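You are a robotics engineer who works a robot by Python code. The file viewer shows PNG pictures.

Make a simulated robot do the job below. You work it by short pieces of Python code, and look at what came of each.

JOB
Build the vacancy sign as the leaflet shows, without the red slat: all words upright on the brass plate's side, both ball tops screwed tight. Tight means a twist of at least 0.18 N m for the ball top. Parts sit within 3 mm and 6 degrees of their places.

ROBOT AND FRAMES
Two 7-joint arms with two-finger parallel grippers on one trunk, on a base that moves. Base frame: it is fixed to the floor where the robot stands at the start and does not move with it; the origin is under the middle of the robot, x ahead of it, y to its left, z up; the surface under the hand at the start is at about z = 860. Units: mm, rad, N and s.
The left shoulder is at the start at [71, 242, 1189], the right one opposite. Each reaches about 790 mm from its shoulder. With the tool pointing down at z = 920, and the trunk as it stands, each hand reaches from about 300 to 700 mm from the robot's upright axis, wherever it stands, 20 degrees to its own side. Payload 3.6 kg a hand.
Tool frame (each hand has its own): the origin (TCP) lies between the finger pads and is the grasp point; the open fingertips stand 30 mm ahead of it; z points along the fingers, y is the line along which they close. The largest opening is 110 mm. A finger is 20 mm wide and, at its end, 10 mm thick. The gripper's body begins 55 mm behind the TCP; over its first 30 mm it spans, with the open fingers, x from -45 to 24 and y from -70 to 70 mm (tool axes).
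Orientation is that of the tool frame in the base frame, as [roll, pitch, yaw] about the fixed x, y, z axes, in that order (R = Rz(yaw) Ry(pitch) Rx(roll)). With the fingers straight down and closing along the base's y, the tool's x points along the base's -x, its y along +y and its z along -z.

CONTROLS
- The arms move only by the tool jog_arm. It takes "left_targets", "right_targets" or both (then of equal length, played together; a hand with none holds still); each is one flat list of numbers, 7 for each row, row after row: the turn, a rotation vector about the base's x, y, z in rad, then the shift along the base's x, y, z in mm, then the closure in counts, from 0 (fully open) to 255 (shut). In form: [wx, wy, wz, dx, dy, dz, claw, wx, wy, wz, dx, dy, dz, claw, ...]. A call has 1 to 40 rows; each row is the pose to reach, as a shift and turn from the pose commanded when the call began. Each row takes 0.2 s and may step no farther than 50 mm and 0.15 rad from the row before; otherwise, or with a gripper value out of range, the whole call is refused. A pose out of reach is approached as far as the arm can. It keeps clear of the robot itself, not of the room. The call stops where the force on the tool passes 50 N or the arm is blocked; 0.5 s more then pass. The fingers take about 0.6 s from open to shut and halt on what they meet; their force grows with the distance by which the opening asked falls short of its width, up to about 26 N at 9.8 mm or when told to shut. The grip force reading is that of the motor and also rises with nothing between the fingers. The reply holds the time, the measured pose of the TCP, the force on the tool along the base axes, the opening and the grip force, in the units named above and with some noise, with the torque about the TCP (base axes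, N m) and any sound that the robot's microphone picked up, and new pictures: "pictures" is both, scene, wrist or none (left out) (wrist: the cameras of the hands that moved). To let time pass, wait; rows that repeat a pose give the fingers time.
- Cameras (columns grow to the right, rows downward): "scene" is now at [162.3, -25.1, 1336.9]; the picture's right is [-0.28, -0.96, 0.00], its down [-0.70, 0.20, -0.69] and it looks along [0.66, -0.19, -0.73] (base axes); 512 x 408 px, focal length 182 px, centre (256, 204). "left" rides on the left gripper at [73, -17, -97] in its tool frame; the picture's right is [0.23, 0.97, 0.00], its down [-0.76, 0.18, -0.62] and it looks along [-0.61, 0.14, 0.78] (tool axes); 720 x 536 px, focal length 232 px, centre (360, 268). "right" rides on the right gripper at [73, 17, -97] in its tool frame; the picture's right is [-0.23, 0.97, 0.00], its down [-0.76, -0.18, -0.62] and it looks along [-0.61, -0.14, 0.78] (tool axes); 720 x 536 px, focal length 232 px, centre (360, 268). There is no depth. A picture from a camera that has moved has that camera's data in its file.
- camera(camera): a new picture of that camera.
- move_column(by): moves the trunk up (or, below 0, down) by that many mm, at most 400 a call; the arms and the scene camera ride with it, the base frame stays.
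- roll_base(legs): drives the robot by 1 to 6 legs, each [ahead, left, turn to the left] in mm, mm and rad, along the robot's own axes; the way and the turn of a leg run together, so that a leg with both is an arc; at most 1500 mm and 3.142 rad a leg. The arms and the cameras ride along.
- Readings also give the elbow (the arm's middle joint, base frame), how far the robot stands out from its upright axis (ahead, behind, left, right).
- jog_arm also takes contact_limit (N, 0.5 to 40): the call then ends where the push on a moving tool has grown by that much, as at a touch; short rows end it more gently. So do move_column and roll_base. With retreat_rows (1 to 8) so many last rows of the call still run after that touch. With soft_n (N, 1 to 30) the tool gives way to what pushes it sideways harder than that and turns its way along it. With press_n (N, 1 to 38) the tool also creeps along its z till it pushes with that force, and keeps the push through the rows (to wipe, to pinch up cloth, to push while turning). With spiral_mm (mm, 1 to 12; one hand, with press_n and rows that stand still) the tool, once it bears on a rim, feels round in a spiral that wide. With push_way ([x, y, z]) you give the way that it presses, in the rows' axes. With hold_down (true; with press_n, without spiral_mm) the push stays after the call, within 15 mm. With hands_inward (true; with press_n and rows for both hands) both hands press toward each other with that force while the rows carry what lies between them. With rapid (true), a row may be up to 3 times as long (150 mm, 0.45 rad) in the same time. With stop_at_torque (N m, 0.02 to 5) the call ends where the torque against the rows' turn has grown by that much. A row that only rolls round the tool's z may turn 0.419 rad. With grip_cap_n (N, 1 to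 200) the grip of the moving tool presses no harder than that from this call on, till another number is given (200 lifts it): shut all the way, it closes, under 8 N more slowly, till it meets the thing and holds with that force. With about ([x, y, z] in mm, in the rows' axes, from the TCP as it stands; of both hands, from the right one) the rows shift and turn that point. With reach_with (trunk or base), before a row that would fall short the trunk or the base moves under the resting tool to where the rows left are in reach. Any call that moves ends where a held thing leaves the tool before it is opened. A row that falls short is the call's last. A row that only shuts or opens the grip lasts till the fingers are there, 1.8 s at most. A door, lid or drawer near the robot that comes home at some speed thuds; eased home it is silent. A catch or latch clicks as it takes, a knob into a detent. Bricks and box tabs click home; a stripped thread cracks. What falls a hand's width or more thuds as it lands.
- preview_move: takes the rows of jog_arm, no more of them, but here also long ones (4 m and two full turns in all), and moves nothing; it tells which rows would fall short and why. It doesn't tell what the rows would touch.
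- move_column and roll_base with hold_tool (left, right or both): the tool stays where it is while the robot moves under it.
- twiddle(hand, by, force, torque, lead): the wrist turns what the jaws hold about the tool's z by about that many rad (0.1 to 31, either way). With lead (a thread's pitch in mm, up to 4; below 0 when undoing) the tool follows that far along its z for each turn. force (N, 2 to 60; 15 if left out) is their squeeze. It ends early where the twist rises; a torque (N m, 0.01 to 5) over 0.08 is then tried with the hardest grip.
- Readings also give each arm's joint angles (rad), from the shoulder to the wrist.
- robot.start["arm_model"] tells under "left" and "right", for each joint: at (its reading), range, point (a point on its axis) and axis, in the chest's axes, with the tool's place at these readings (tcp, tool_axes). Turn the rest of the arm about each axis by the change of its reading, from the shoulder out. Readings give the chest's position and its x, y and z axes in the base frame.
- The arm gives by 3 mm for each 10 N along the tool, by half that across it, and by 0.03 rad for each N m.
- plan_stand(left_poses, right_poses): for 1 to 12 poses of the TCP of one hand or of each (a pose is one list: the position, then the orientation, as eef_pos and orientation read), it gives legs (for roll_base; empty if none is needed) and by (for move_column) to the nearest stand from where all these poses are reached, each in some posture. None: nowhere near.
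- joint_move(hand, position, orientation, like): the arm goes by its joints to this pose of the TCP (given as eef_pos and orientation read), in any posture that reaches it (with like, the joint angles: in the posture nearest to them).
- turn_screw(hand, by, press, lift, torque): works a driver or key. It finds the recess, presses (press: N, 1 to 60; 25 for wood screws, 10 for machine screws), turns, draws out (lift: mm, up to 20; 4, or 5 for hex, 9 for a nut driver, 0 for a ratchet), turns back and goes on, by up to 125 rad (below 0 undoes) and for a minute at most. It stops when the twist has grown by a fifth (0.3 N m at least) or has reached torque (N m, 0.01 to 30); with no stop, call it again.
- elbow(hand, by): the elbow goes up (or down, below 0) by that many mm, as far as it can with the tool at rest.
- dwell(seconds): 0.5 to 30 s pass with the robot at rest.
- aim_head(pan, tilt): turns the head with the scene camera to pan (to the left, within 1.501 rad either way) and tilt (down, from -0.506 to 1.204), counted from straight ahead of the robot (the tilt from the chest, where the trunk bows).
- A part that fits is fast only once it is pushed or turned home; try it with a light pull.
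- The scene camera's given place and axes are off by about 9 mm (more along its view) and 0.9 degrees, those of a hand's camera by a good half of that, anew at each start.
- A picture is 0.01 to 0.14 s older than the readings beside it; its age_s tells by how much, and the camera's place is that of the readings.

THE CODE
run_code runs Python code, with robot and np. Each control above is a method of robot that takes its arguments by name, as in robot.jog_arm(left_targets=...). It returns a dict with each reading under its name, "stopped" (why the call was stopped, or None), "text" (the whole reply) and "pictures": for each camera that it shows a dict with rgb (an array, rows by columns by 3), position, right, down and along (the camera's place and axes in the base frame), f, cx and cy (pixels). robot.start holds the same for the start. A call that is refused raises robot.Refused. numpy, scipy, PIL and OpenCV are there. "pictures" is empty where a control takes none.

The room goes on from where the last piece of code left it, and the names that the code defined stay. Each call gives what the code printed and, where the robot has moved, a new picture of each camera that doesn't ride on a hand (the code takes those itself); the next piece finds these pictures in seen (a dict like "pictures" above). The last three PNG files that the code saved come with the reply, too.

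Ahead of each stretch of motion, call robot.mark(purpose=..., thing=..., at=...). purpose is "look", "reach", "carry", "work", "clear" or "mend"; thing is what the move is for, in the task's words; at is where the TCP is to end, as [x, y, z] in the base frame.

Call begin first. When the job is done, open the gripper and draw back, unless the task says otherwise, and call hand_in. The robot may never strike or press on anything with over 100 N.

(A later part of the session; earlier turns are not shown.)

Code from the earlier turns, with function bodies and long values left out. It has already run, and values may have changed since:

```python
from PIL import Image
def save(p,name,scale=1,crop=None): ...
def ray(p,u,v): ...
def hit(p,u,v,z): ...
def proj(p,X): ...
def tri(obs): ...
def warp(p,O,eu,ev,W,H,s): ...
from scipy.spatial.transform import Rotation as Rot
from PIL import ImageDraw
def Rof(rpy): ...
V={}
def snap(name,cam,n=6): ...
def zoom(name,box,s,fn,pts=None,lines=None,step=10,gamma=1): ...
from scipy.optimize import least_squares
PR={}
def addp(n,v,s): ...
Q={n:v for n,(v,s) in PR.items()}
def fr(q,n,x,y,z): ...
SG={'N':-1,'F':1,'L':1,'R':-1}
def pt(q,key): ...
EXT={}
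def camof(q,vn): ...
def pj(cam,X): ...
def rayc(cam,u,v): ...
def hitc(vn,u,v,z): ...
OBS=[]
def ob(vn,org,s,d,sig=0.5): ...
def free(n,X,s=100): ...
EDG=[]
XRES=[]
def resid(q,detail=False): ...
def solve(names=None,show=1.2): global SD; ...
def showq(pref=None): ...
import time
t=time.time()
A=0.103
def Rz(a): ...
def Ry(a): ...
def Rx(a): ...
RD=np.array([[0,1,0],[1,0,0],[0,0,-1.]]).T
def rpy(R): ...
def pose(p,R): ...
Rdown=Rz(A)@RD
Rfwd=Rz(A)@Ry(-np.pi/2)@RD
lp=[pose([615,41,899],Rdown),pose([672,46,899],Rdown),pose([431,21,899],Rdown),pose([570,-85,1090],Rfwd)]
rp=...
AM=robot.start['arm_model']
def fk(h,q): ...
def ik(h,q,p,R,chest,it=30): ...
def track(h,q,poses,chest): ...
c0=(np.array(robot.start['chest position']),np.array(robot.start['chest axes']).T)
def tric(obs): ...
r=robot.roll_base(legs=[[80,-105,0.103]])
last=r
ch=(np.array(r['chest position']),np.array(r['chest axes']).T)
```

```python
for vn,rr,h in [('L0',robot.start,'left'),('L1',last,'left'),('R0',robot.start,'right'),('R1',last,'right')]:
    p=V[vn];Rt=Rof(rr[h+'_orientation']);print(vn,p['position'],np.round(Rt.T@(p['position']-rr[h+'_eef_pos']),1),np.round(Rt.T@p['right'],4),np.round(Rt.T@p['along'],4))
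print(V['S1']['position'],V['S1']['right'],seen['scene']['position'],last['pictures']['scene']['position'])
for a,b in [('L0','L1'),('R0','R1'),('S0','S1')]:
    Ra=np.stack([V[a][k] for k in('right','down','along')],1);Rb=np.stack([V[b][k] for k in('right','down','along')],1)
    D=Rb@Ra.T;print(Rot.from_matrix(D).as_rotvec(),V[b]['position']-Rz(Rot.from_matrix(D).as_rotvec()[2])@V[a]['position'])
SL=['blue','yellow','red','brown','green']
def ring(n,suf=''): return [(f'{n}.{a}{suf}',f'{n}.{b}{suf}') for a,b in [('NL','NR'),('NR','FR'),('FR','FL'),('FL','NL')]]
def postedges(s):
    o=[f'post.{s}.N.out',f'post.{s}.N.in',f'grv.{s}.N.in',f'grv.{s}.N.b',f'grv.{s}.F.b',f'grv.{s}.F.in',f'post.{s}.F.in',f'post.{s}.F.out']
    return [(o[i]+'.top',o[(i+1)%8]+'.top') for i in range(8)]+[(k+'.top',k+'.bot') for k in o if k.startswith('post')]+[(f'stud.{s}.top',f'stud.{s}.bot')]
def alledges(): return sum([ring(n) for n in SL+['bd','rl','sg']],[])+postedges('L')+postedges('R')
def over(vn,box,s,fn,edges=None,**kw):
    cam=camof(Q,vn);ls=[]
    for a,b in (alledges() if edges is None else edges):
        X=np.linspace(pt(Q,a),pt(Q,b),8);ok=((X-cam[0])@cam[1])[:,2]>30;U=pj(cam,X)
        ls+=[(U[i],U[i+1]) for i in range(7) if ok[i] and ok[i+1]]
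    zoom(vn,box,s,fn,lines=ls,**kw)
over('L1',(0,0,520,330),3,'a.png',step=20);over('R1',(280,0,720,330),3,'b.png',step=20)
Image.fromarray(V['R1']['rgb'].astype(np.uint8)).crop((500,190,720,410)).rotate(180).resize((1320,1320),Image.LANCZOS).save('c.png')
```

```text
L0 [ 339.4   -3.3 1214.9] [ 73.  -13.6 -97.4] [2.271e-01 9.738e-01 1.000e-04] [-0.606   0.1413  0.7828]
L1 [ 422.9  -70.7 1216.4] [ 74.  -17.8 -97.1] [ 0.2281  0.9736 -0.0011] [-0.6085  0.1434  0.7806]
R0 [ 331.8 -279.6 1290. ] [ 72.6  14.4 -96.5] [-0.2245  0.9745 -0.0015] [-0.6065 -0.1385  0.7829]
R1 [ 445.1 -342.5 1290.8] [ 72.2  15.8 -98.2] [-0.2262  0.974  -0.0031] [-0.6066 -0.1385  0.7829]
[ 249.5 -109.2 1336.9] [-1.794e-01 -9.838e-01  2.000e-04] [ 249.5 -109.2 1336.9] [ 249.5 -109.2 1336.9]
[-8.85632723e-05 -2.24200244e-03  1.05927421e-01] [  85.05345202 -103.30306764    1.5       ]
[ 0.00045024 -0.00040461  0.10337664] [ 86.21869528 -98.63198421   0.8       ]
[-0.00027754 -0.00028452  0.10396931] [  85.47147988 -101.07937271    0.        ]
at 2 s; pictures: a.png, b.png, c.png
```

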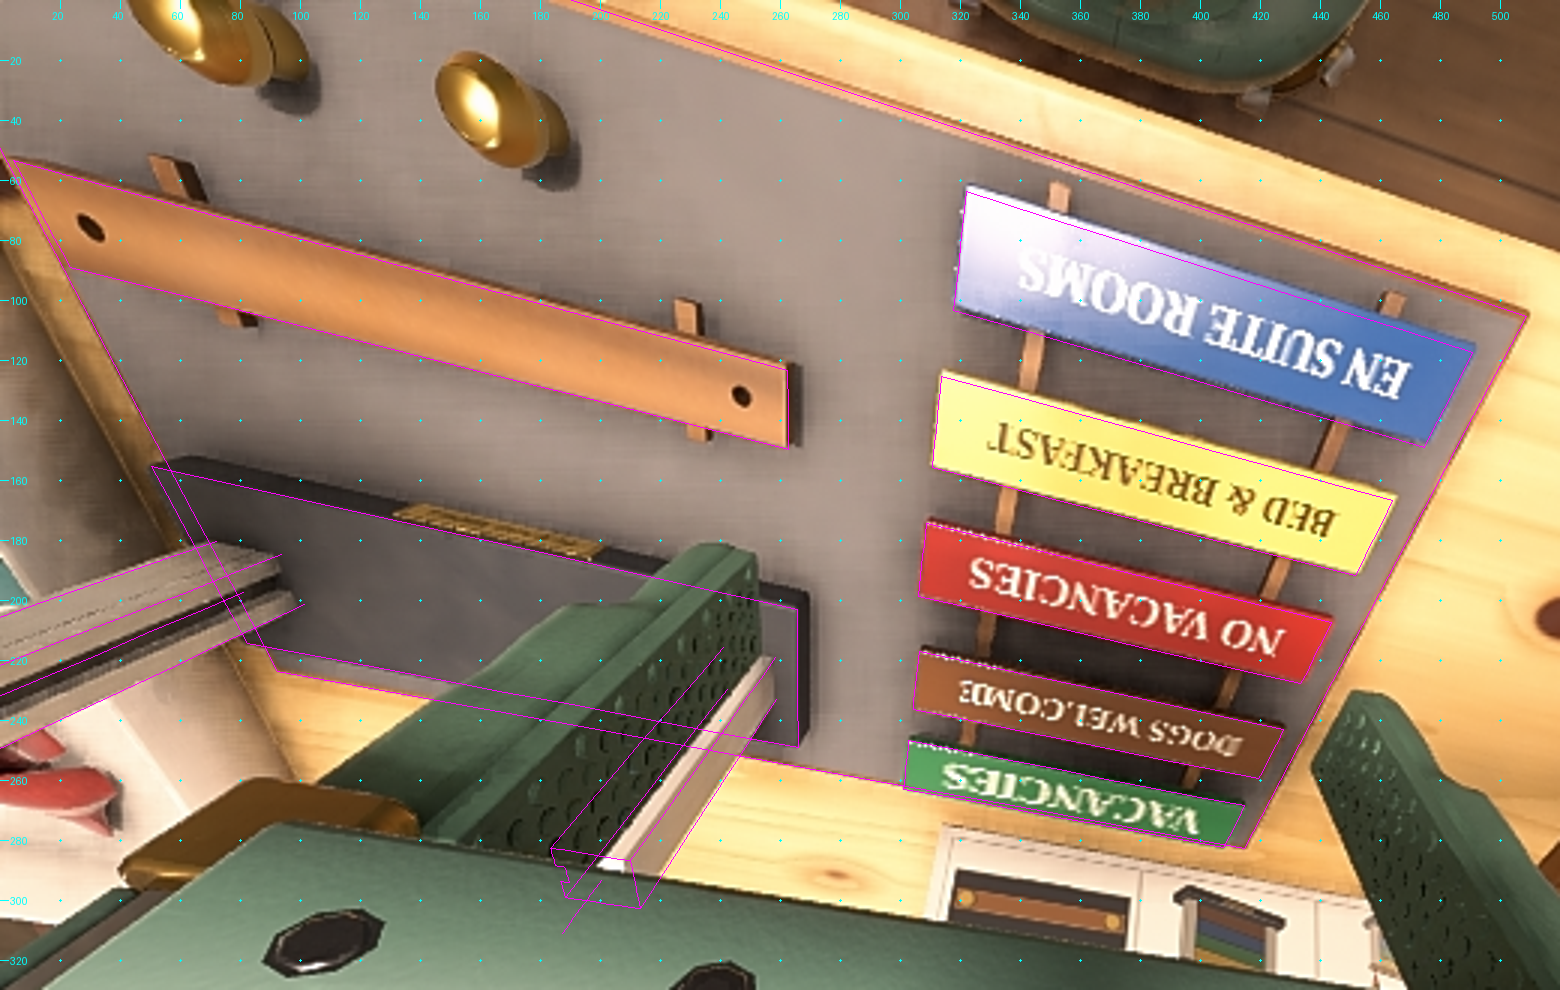

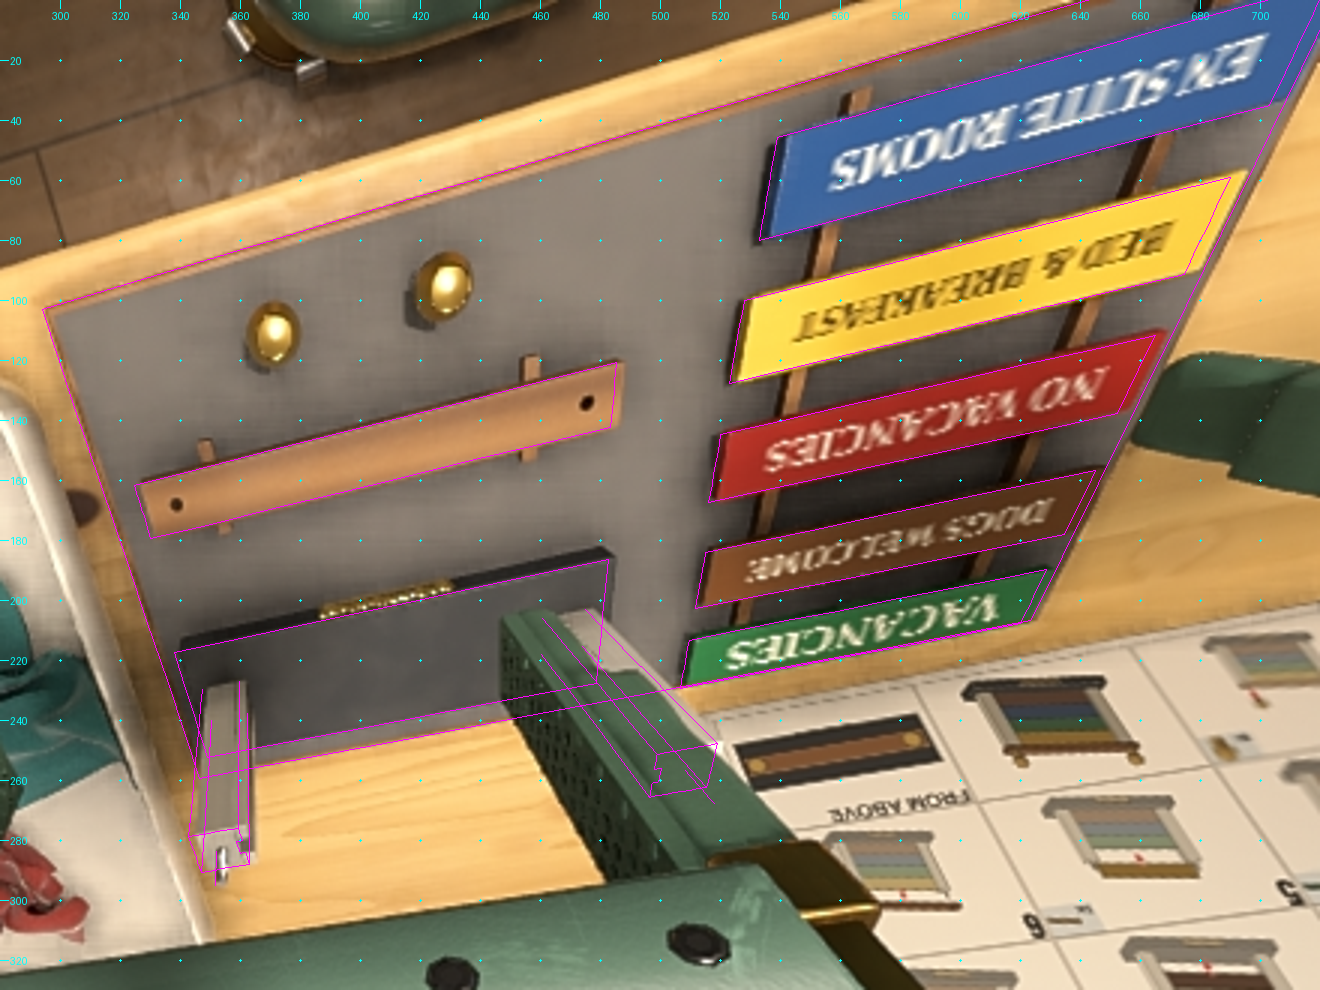

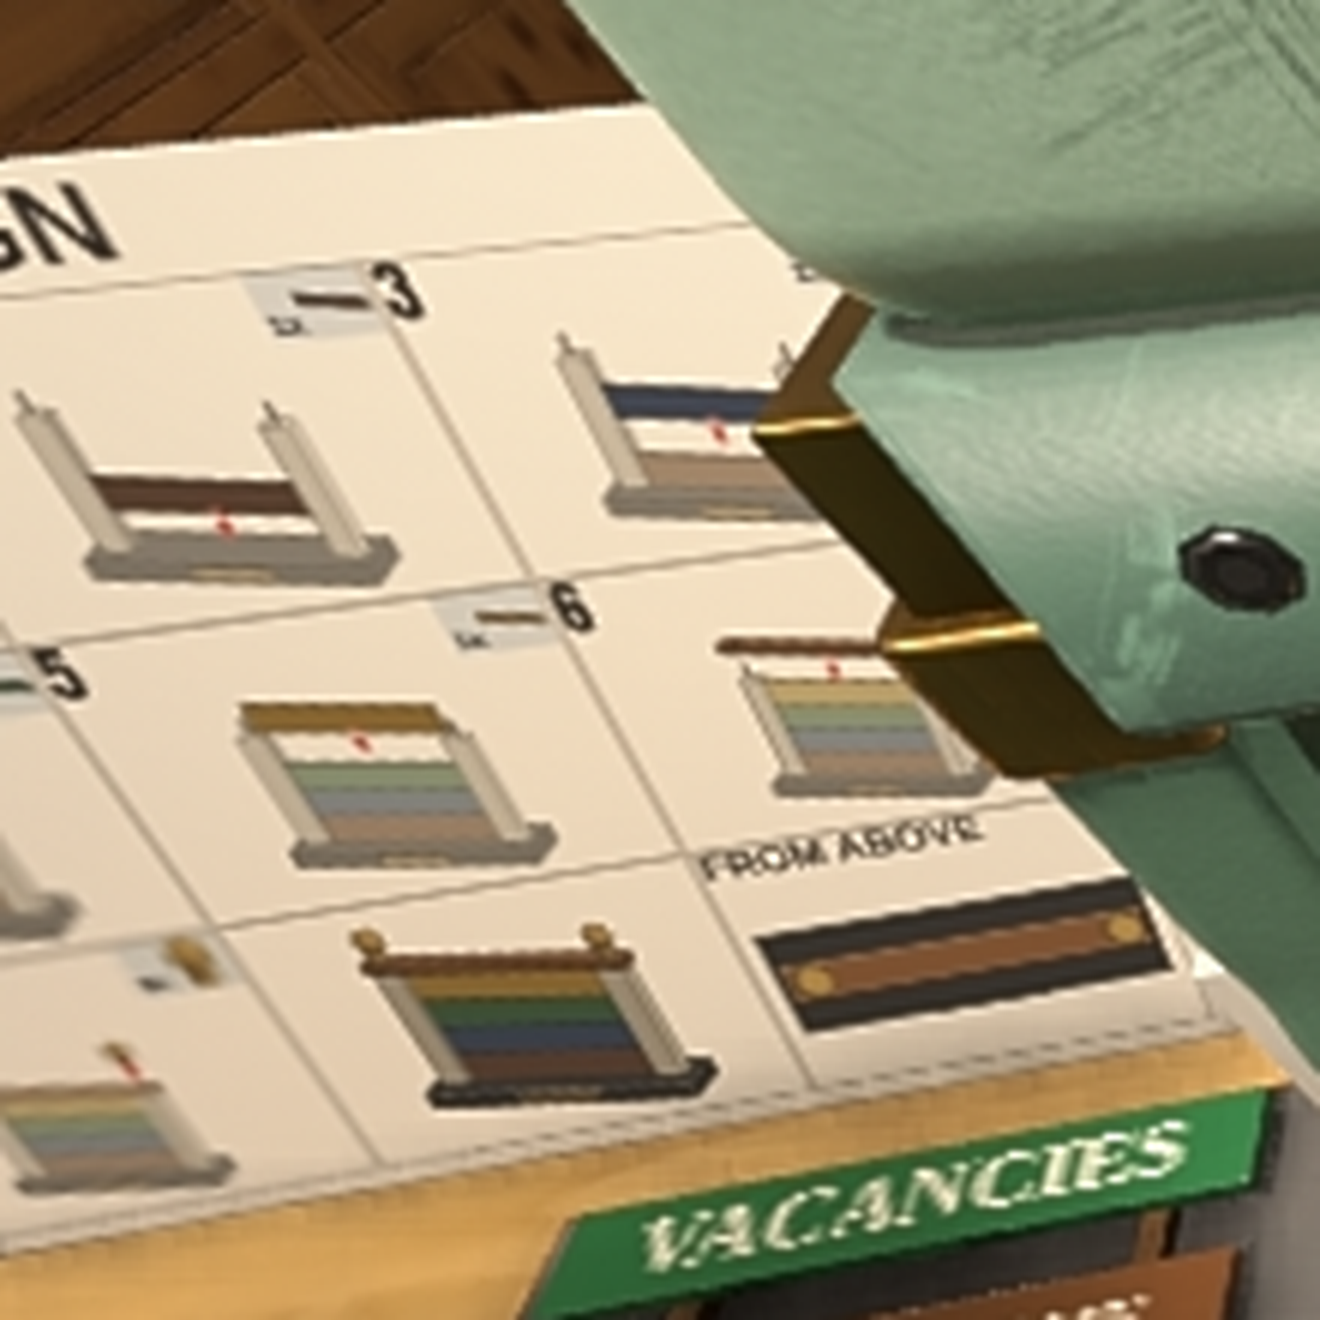

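```python
from scipy.interpolate import PchipInterpolator
CH0=(np.array([51.8,0,1191.6]),Ry(np.arcsin(0.1433)))
BASE=(np.array([85.47,-101.08,0]),Rz(0.104))
CH=(BASE[0]+BASE[1]@CH0[0],BASE[1]@CH0[1])
def orth(R): U,_,W=np.linalg.svd(R);return U@W
def fkw(h,q,ch=None):
    ch=ch or CH;x,R,_,_=fk(h,q);return ch[1]@x+ch[0],orth(ch[1]@R)
CMD={h:list(fkw(h,AM[h]['at']))+[0] for h in('left','right')}
LOG=[]
def cnt(o): return float(np.clip(255*(1-o/110),0,255))
def sample(h,wps,N=400):
    p0,R0,c0=CMD[h];ps=[p0]+[np.array(w[0],float) for w in wps];Rs=[R0]+[w[1] for w in wps];cs=[c0]+[w[2] for w in wps]
    ws=[Rot.from_matrix(R@R0.T).as_rotvec() for R in Rs]
    d=[max(np.linalg.norm(ps[i+1]-ps[i])/45,np.linalg.norm(ws[i+1]-ws[i])/0.135,1e-3) for i in range(len(wps))]
    t=np.r_[0,np.cumsum(d)];return PchipInterpolator(t/t[-1],np.c_[ws,np.array(ps)-p0,cs]),t[-1]
def rows_for(paths,n=None,vmax=42):
    f={h:sample(h,w) for h,w in paths.items()}
    n=n or max(2,int(np.ceil(max(v[1] for v in f.values()))))
    while True:
        s=np.arange(1,n+1)/n;s=0.5*s+0.5*(3*s*s-2*s**3)
        rows={h:v[0](s) for h,v in f.items()}
        ok=all((np.linalg.norm(np.diff(np.r_[np.zeros((1,6)),r[:,:6]],axis=0)[:,:3],axis=1).max()<0.148 and np.linalg.norm(np.diff(np.r_[np.zeros((1,6)),r[:,:6]],axis=0)[:,3:],axis=1).max()<vmax) for r in rows.values())
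        if ok: return rows
        n+=1
def report(r,hands):
    for h in hands:
        p=np.array(r[h+'_eef_pos']);R=Rof(r[h+'_orientation']);x,Rf=fkw(h,r[h+'_joint angles'])
        print(h,'pos',p,'rd-cmd',np.round(p-CMD[h][0],1),np.round(Rot.from_matrix(R@CMD[h][1].T).as_rotvec(),3),'fk-cmd',np.round(x-CMD[h][0],1),np.round(Rot.from_matrix(Rf@CMD[h][1].T).as_rotvec(),3),'\n   F',r[h+'_wrist_force'],'M',r[h+'_moment'],'open',r[h+'_opening'],'grip',r[h+'_grasp_force'],'q',r[h+'_joint angles'],'elbow',r[h+'_elbow'])
    std=('time','left_','right_','trunk travel','robot x','stands out','chest','head pan')
    print('   t',r['time'],'stopped',r['stopped'],'chest',r['chest position'],[l for l in r['text'].split('\n') if not l.startswith(std) or 'mean' in l])
def send(rows,**kw):
    global last
    r=robot.jog_arm(**{h+'_targets':[float(x) for x in np.c_[np.array(v)[:,:6],np.clip(np.array(v)[:,6],0,255)].ravel()] for h,v in rows.items()},**kw)
    for h,v in rows.items():
        v=np.array(v);CMD[h]=[CMD[h][0]+v[-1,3:6],Rot.from_rotvec(v[-1,:3]).as_matrix()@CMD[h][1],v[-1,6]]
    report(r,rows)
    if r['stopped']:
        for h in rows: CMD[h][0]=np.array(r[h+'_eef_pos'],float)
        print('   (command re-based on reading)')
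    last=r;LOG.append(({k:v for k,v in r.items() if k!='pictures'},{h:list(CMD[h]) for h in CMD}));return r
def go(left=None,right=None,n=None,vmax=42,**kw):
    return send(rows_for({h:w for h,w in(('left',left),('right',right)) if w},n,vmax),**kw)
def prev(left=None,right=None):
    rows=rows_for({h:w for h,w in(('left',left),('right',right)) if w})
    t=robot.preview_move(**{h+'_targets':[float(x) for x in v.ravel()] for h,v in rows.items()})['text'];print(len(list(rows.values())[0]),t);return t
CAMT={}
for h,sg in(('left',-1),('right',1)):
    CAMT[h]=(np.array([73,17*sg,-97.]),orth(np.array([[-0.2268*sg,0.9739,0],[-0.7624,-0.1776*sg,-0.6222],[-0.606,-0.1411*sg,0.7828]]).T))
def setpose(vn,p,R):
    h=V[vn]['cam'];V[vn]['tool']=(p,R);V[vn]['position']=p+R@CAMT[h][0];Rc=R@CAMT[h][1]
    V[vn]['right'],V[vn]['down'],V[vn]['along']=Rc.T
def look(vn,h,n=4):
    p=snap(vn,h,n)
    if h=='scene': return p
    Rc=orth(np.stack([p['right'],p['down'],p['along']],1));R1=Rc@CAMT[h][1].T;p1=p['position']-R1@CAMT[h][0]
    p2=np.array(last[h+'_eef_pos']);R2=Rof(last[h+'_orientation']);p3,R3=fkw(h,last[h+'_joint angles'])
    p['src']=dict(cam=(p1,R1),rd=(p2,R2),fk=(p3,R3),cmd=tuple(CMD[h][:2]));p['open']=last[h+'_opening']
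    print(vn,'cam-cmd',np.round(p1-CMD[h][0],1),np.round(Rot.from_matrix(R1@CMD[h][1].T).as_rotvec(),4))
    setpose(vn,(p1+p2)/2,orth(R1+R2))
    for i in range(3): addp(f'{vn}_t{i}',0,0.8);addp(f'{vn}_r{i}',0,0.001);Q[f'{vn}_t{i}']=0;Q[f'{vn}_r{i}']=0
    return p
for h,a,b in(('left','L0','L1'),('right','R0','R1')):
    setpose(a,*fkw(h,AM[h]['at'],CH0));setpose(b,*fkw(h,AM[h]['at'],CH))
    for vn in(a,b):
        for i in range(3): addp(f'{vn}_t{i}',0,0.7);addp(f'{vn}_r{i}',0,0.001)
pl=fr(Q,'brown',0,25,965)
Lp=[([570,15,1075],Rz(0.5)@Rdown,cnt(70)),(pl,Rdown,cnt(48))]
Rp=[([570,-275,1180],Rdown,cnt(40))]
prev(Lp,Rp)
robot.mark(purpose='reach',thing='brown slat',at=pl.tolist())
go(Lp,Rp)
look('L2','left');look('R2','right');look('S2','scene')
save(V['L2'],'a.png',2);save(V['R2'],'b.png',2)
```

```text
14 every row is in reach
left pos [615.1  41.7 962.8] rd-cmd [ 0.1  0.8 -2.2] [0.002 0.002 0.004] fk-cmd [-1.   0.3 -1.9] [-0.     0.001  0.004] 
   F [-0.2, -0.5, 0.7] M [0.04, -0.01, -0.04] open 48.0 grip 0.0 q [1.436, 0.323, -1.26, 1.405, 2.023, -2.159, 0.199] elbow [418.2, 247.7, 1111.0]
right pos [ 570.4 -274.8 1180.8] rd-cmd [0.4 0.2 0.8] [-0.004 -0.004 -0.001] fk-cmd [-0.3  1.4 -0.4] [-0.004 -0.002 -0.   ] 
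   F [-1.4, -0.3, -0.5] M [-0.02, -0.02, 0.02] open 39.8 grip 0.1 q [2.377, 0.752, -1.888, 1.737, -1.761, 2.026, -1.319] elbow [397.2, -505.8, 1333.9]
   t 5.6 stopped None chest [137.2, -95.8, 1192.6] ["left joints allow a turn about the tool's z of: [3.491, -3.491]", "right joints allow a turn about the tool's z of: [4.712, -1.571]"]
L2 cam-cmd [ 0.9  0.8 -2. ] [0.0001 0.0007 0.0045]
R2 cam-cmd [1.  0.7 0.3] [-0.0045 -0.0047 -0.0029]
at 6 s; pictures: scene, a.png, b.png
```

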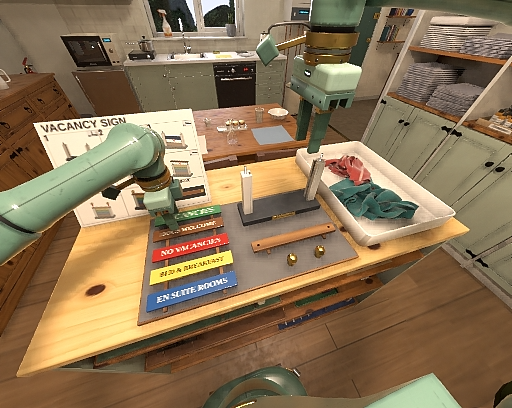

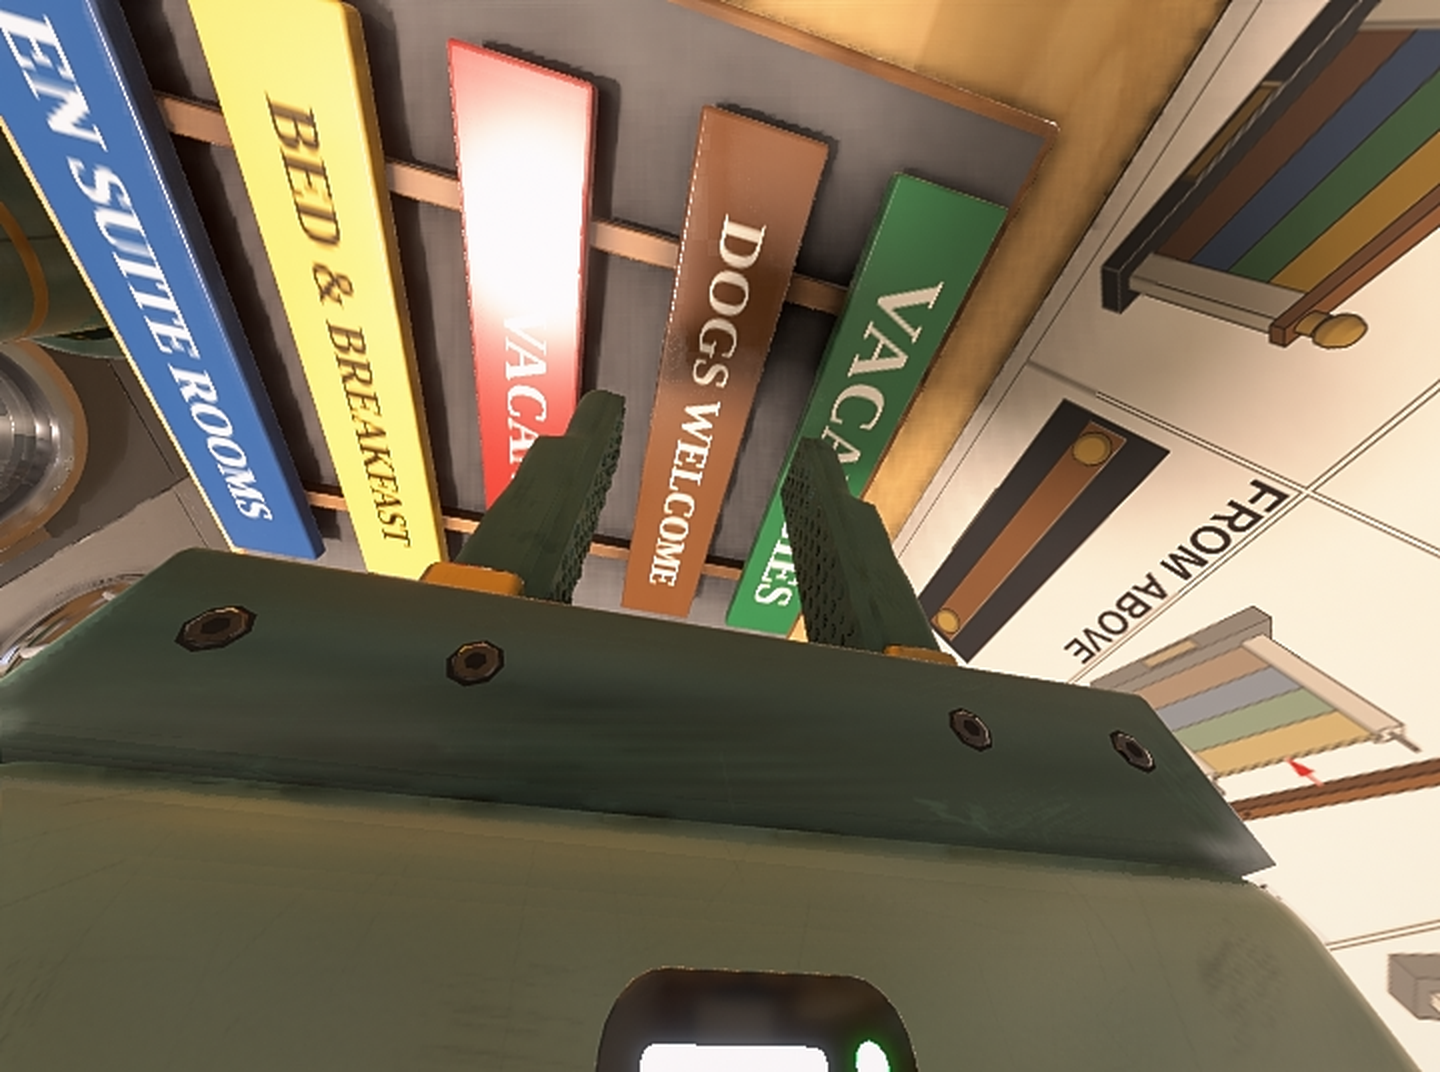

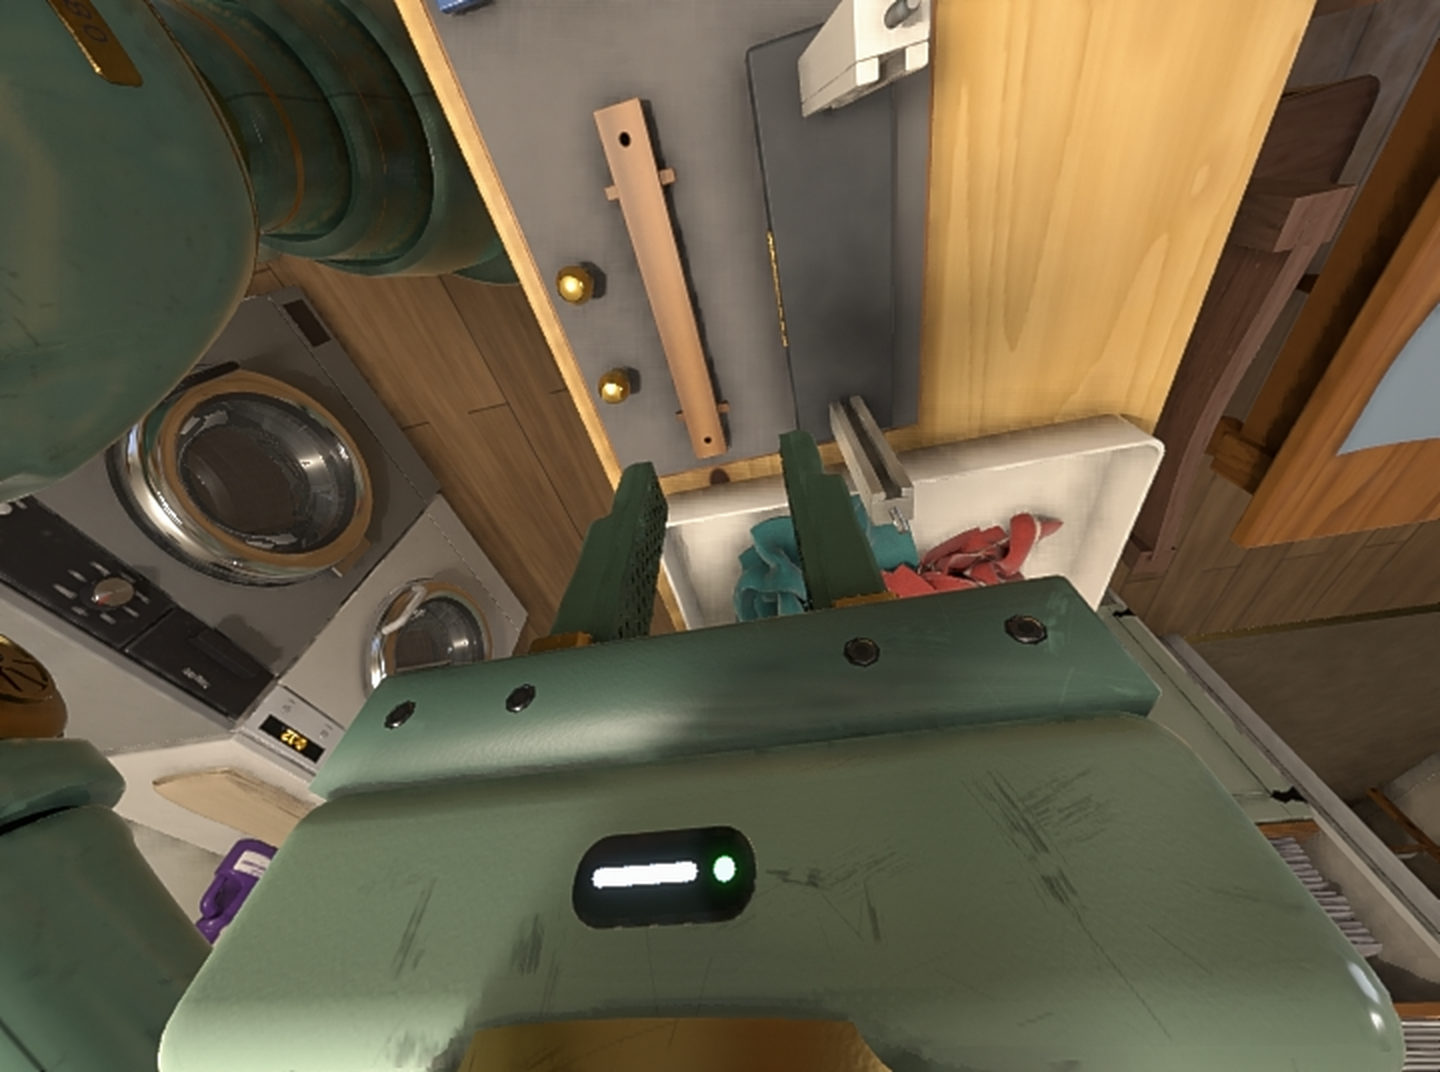

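```python
MT={}
def mont(items,fn,hw=12,s=10,nc=6,gamma=1):
    its=[]
    for vn,k in items:
        uv=pj(camof(Q,vn),pt(Q,k));H,W=V[vn]['rgb'].shape[:2]
        if 1<uv[0]<W-1 and 1<uv[1]<H-1: its.append((vn,k,uv))
    w=2*hw*s;im=Image.new('RGB',(w*nc,w*int(np.ceil(len(its)/nc))));d=ImageDraw.Draw(im);MT[fn]=(w,s,nc,[])
    for i,(vn,k,uv) in enumerate(its):
        o=np.round(uv).astype(int)-hw;X,Y=(i%nc)*w,(i//nc)*w
        im.paste(Image.fromarray((255*(V[vn]['rgb']/255)**gamma).astype(np.uint8)).crop((o[0],o[1],o[0]+2*hw,o[1]+2*hw)).resize((w,w),Image.BICUBIC),(X,Y))
        d.rectangle([X,Y,X+w,Y+w],outline=(0,0,0));x,y=X+(uv[0]-o[0])*s,Y+(uv[1]-o[1])*s
        d.rectangle([X,Y,X+w,Y+12],fill=(0,0,0));d.text((X+3,Y+1),f'{vn} {k} ({x:.0f},{y:.0f})',fill=(0,255,255));d.ellipse([x-2,y-2,x+2,y+2],fill=(0,255,255))
        MT[fn][3].append((vn,k,o))
    im.save(fn)
def pick(fn,pts,sig=0.5):
    w,s,nc,its=MT[fn]
    for x,y in pts:
        vn,k,o=its[int(y//w)*nc+int(x//w)];ob(vn,o,s,{k:(x%w,y%w)},sig)
C4=['NL','NR','FR','FL']
sk=[f'{n}.{c}' for n in SL for c in C4]
mont([('L2',k) for k in ['brown.NL','brown.FL','brown.NR','brown.FR','red.NL','red.FL','green.NL','green.FL','green.NR','green.FR','blue.NR','blue.FR','bd.FL']]+[('L1',k) for k in sk[:8]+sk[12:]+['bd.NL','bd.FL','rl.NL','rl.FL','hole.L','hole.R','sg.NL','sg.FL','sg.NR','post.L.N.out.bot']],'a.png',nc=7,hw=11)
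mont([('R2',k) for k in ['rl.NL','rl.FL','rl.NR','rl.FR','hole.L','hole.R','sg.NL','bd.FR','ballL','ballR','post.L.N.in.bot','post.R.N.in.bot','post.R.F.in.bot']]+[('R1',k) for k in sk[:8]+sk[12:]+['bd.NR','rl.NL','rl.FL','rl.NR','rl.FR','hole.L','hole.R','sg.NL','sg.NR','ballL','ballR']],'b.png',nc=7,hw=11)
def multi(items,fn):
    ims=[]
    for a in items:
        vn,box,s=a[:3]
        (over if len(a)>3 and a[3] else zoom)(vn,box,s,'/tmp/t.bmp',**({'edges':a[3]} if len(a)>3 and isinstance(a[3],list) else {}));ims.append(Image.open('/tmp/t.bmp').copy())
    W=1600;x=y=h=0;pos=[]
    for i in ims:
        if x+i.width>W: x=0;y+=h;h=0
        pos.append((x,y));x+=i.width;h=max(h,i.height)
    o=Image.new('RGB',(max(p[0]+i.width for p,i in zip(pos,ims)),y+h))
    for p,i in zip(pos,ims): o.paste(i,p)
    o.save(fn);MT[fn]=[(a[0],(a[1][0]-p[0]/a[2],a[1][1]-p[1]/a[2]),a[2]) for a,p in zip(items,pos)]
def obm(fn,i,d,sig=0.5): vn,o,s=MT[fn][i];ob(vn,o,s,d,sig)
multi([('R2',(390,0,470,70),10),('R2',(400,195,480,275),10),('R1',(330,260,380,305),14)],'c.png')
```

```text
at 6 s; pictures: a.png, b.png, c.png
```

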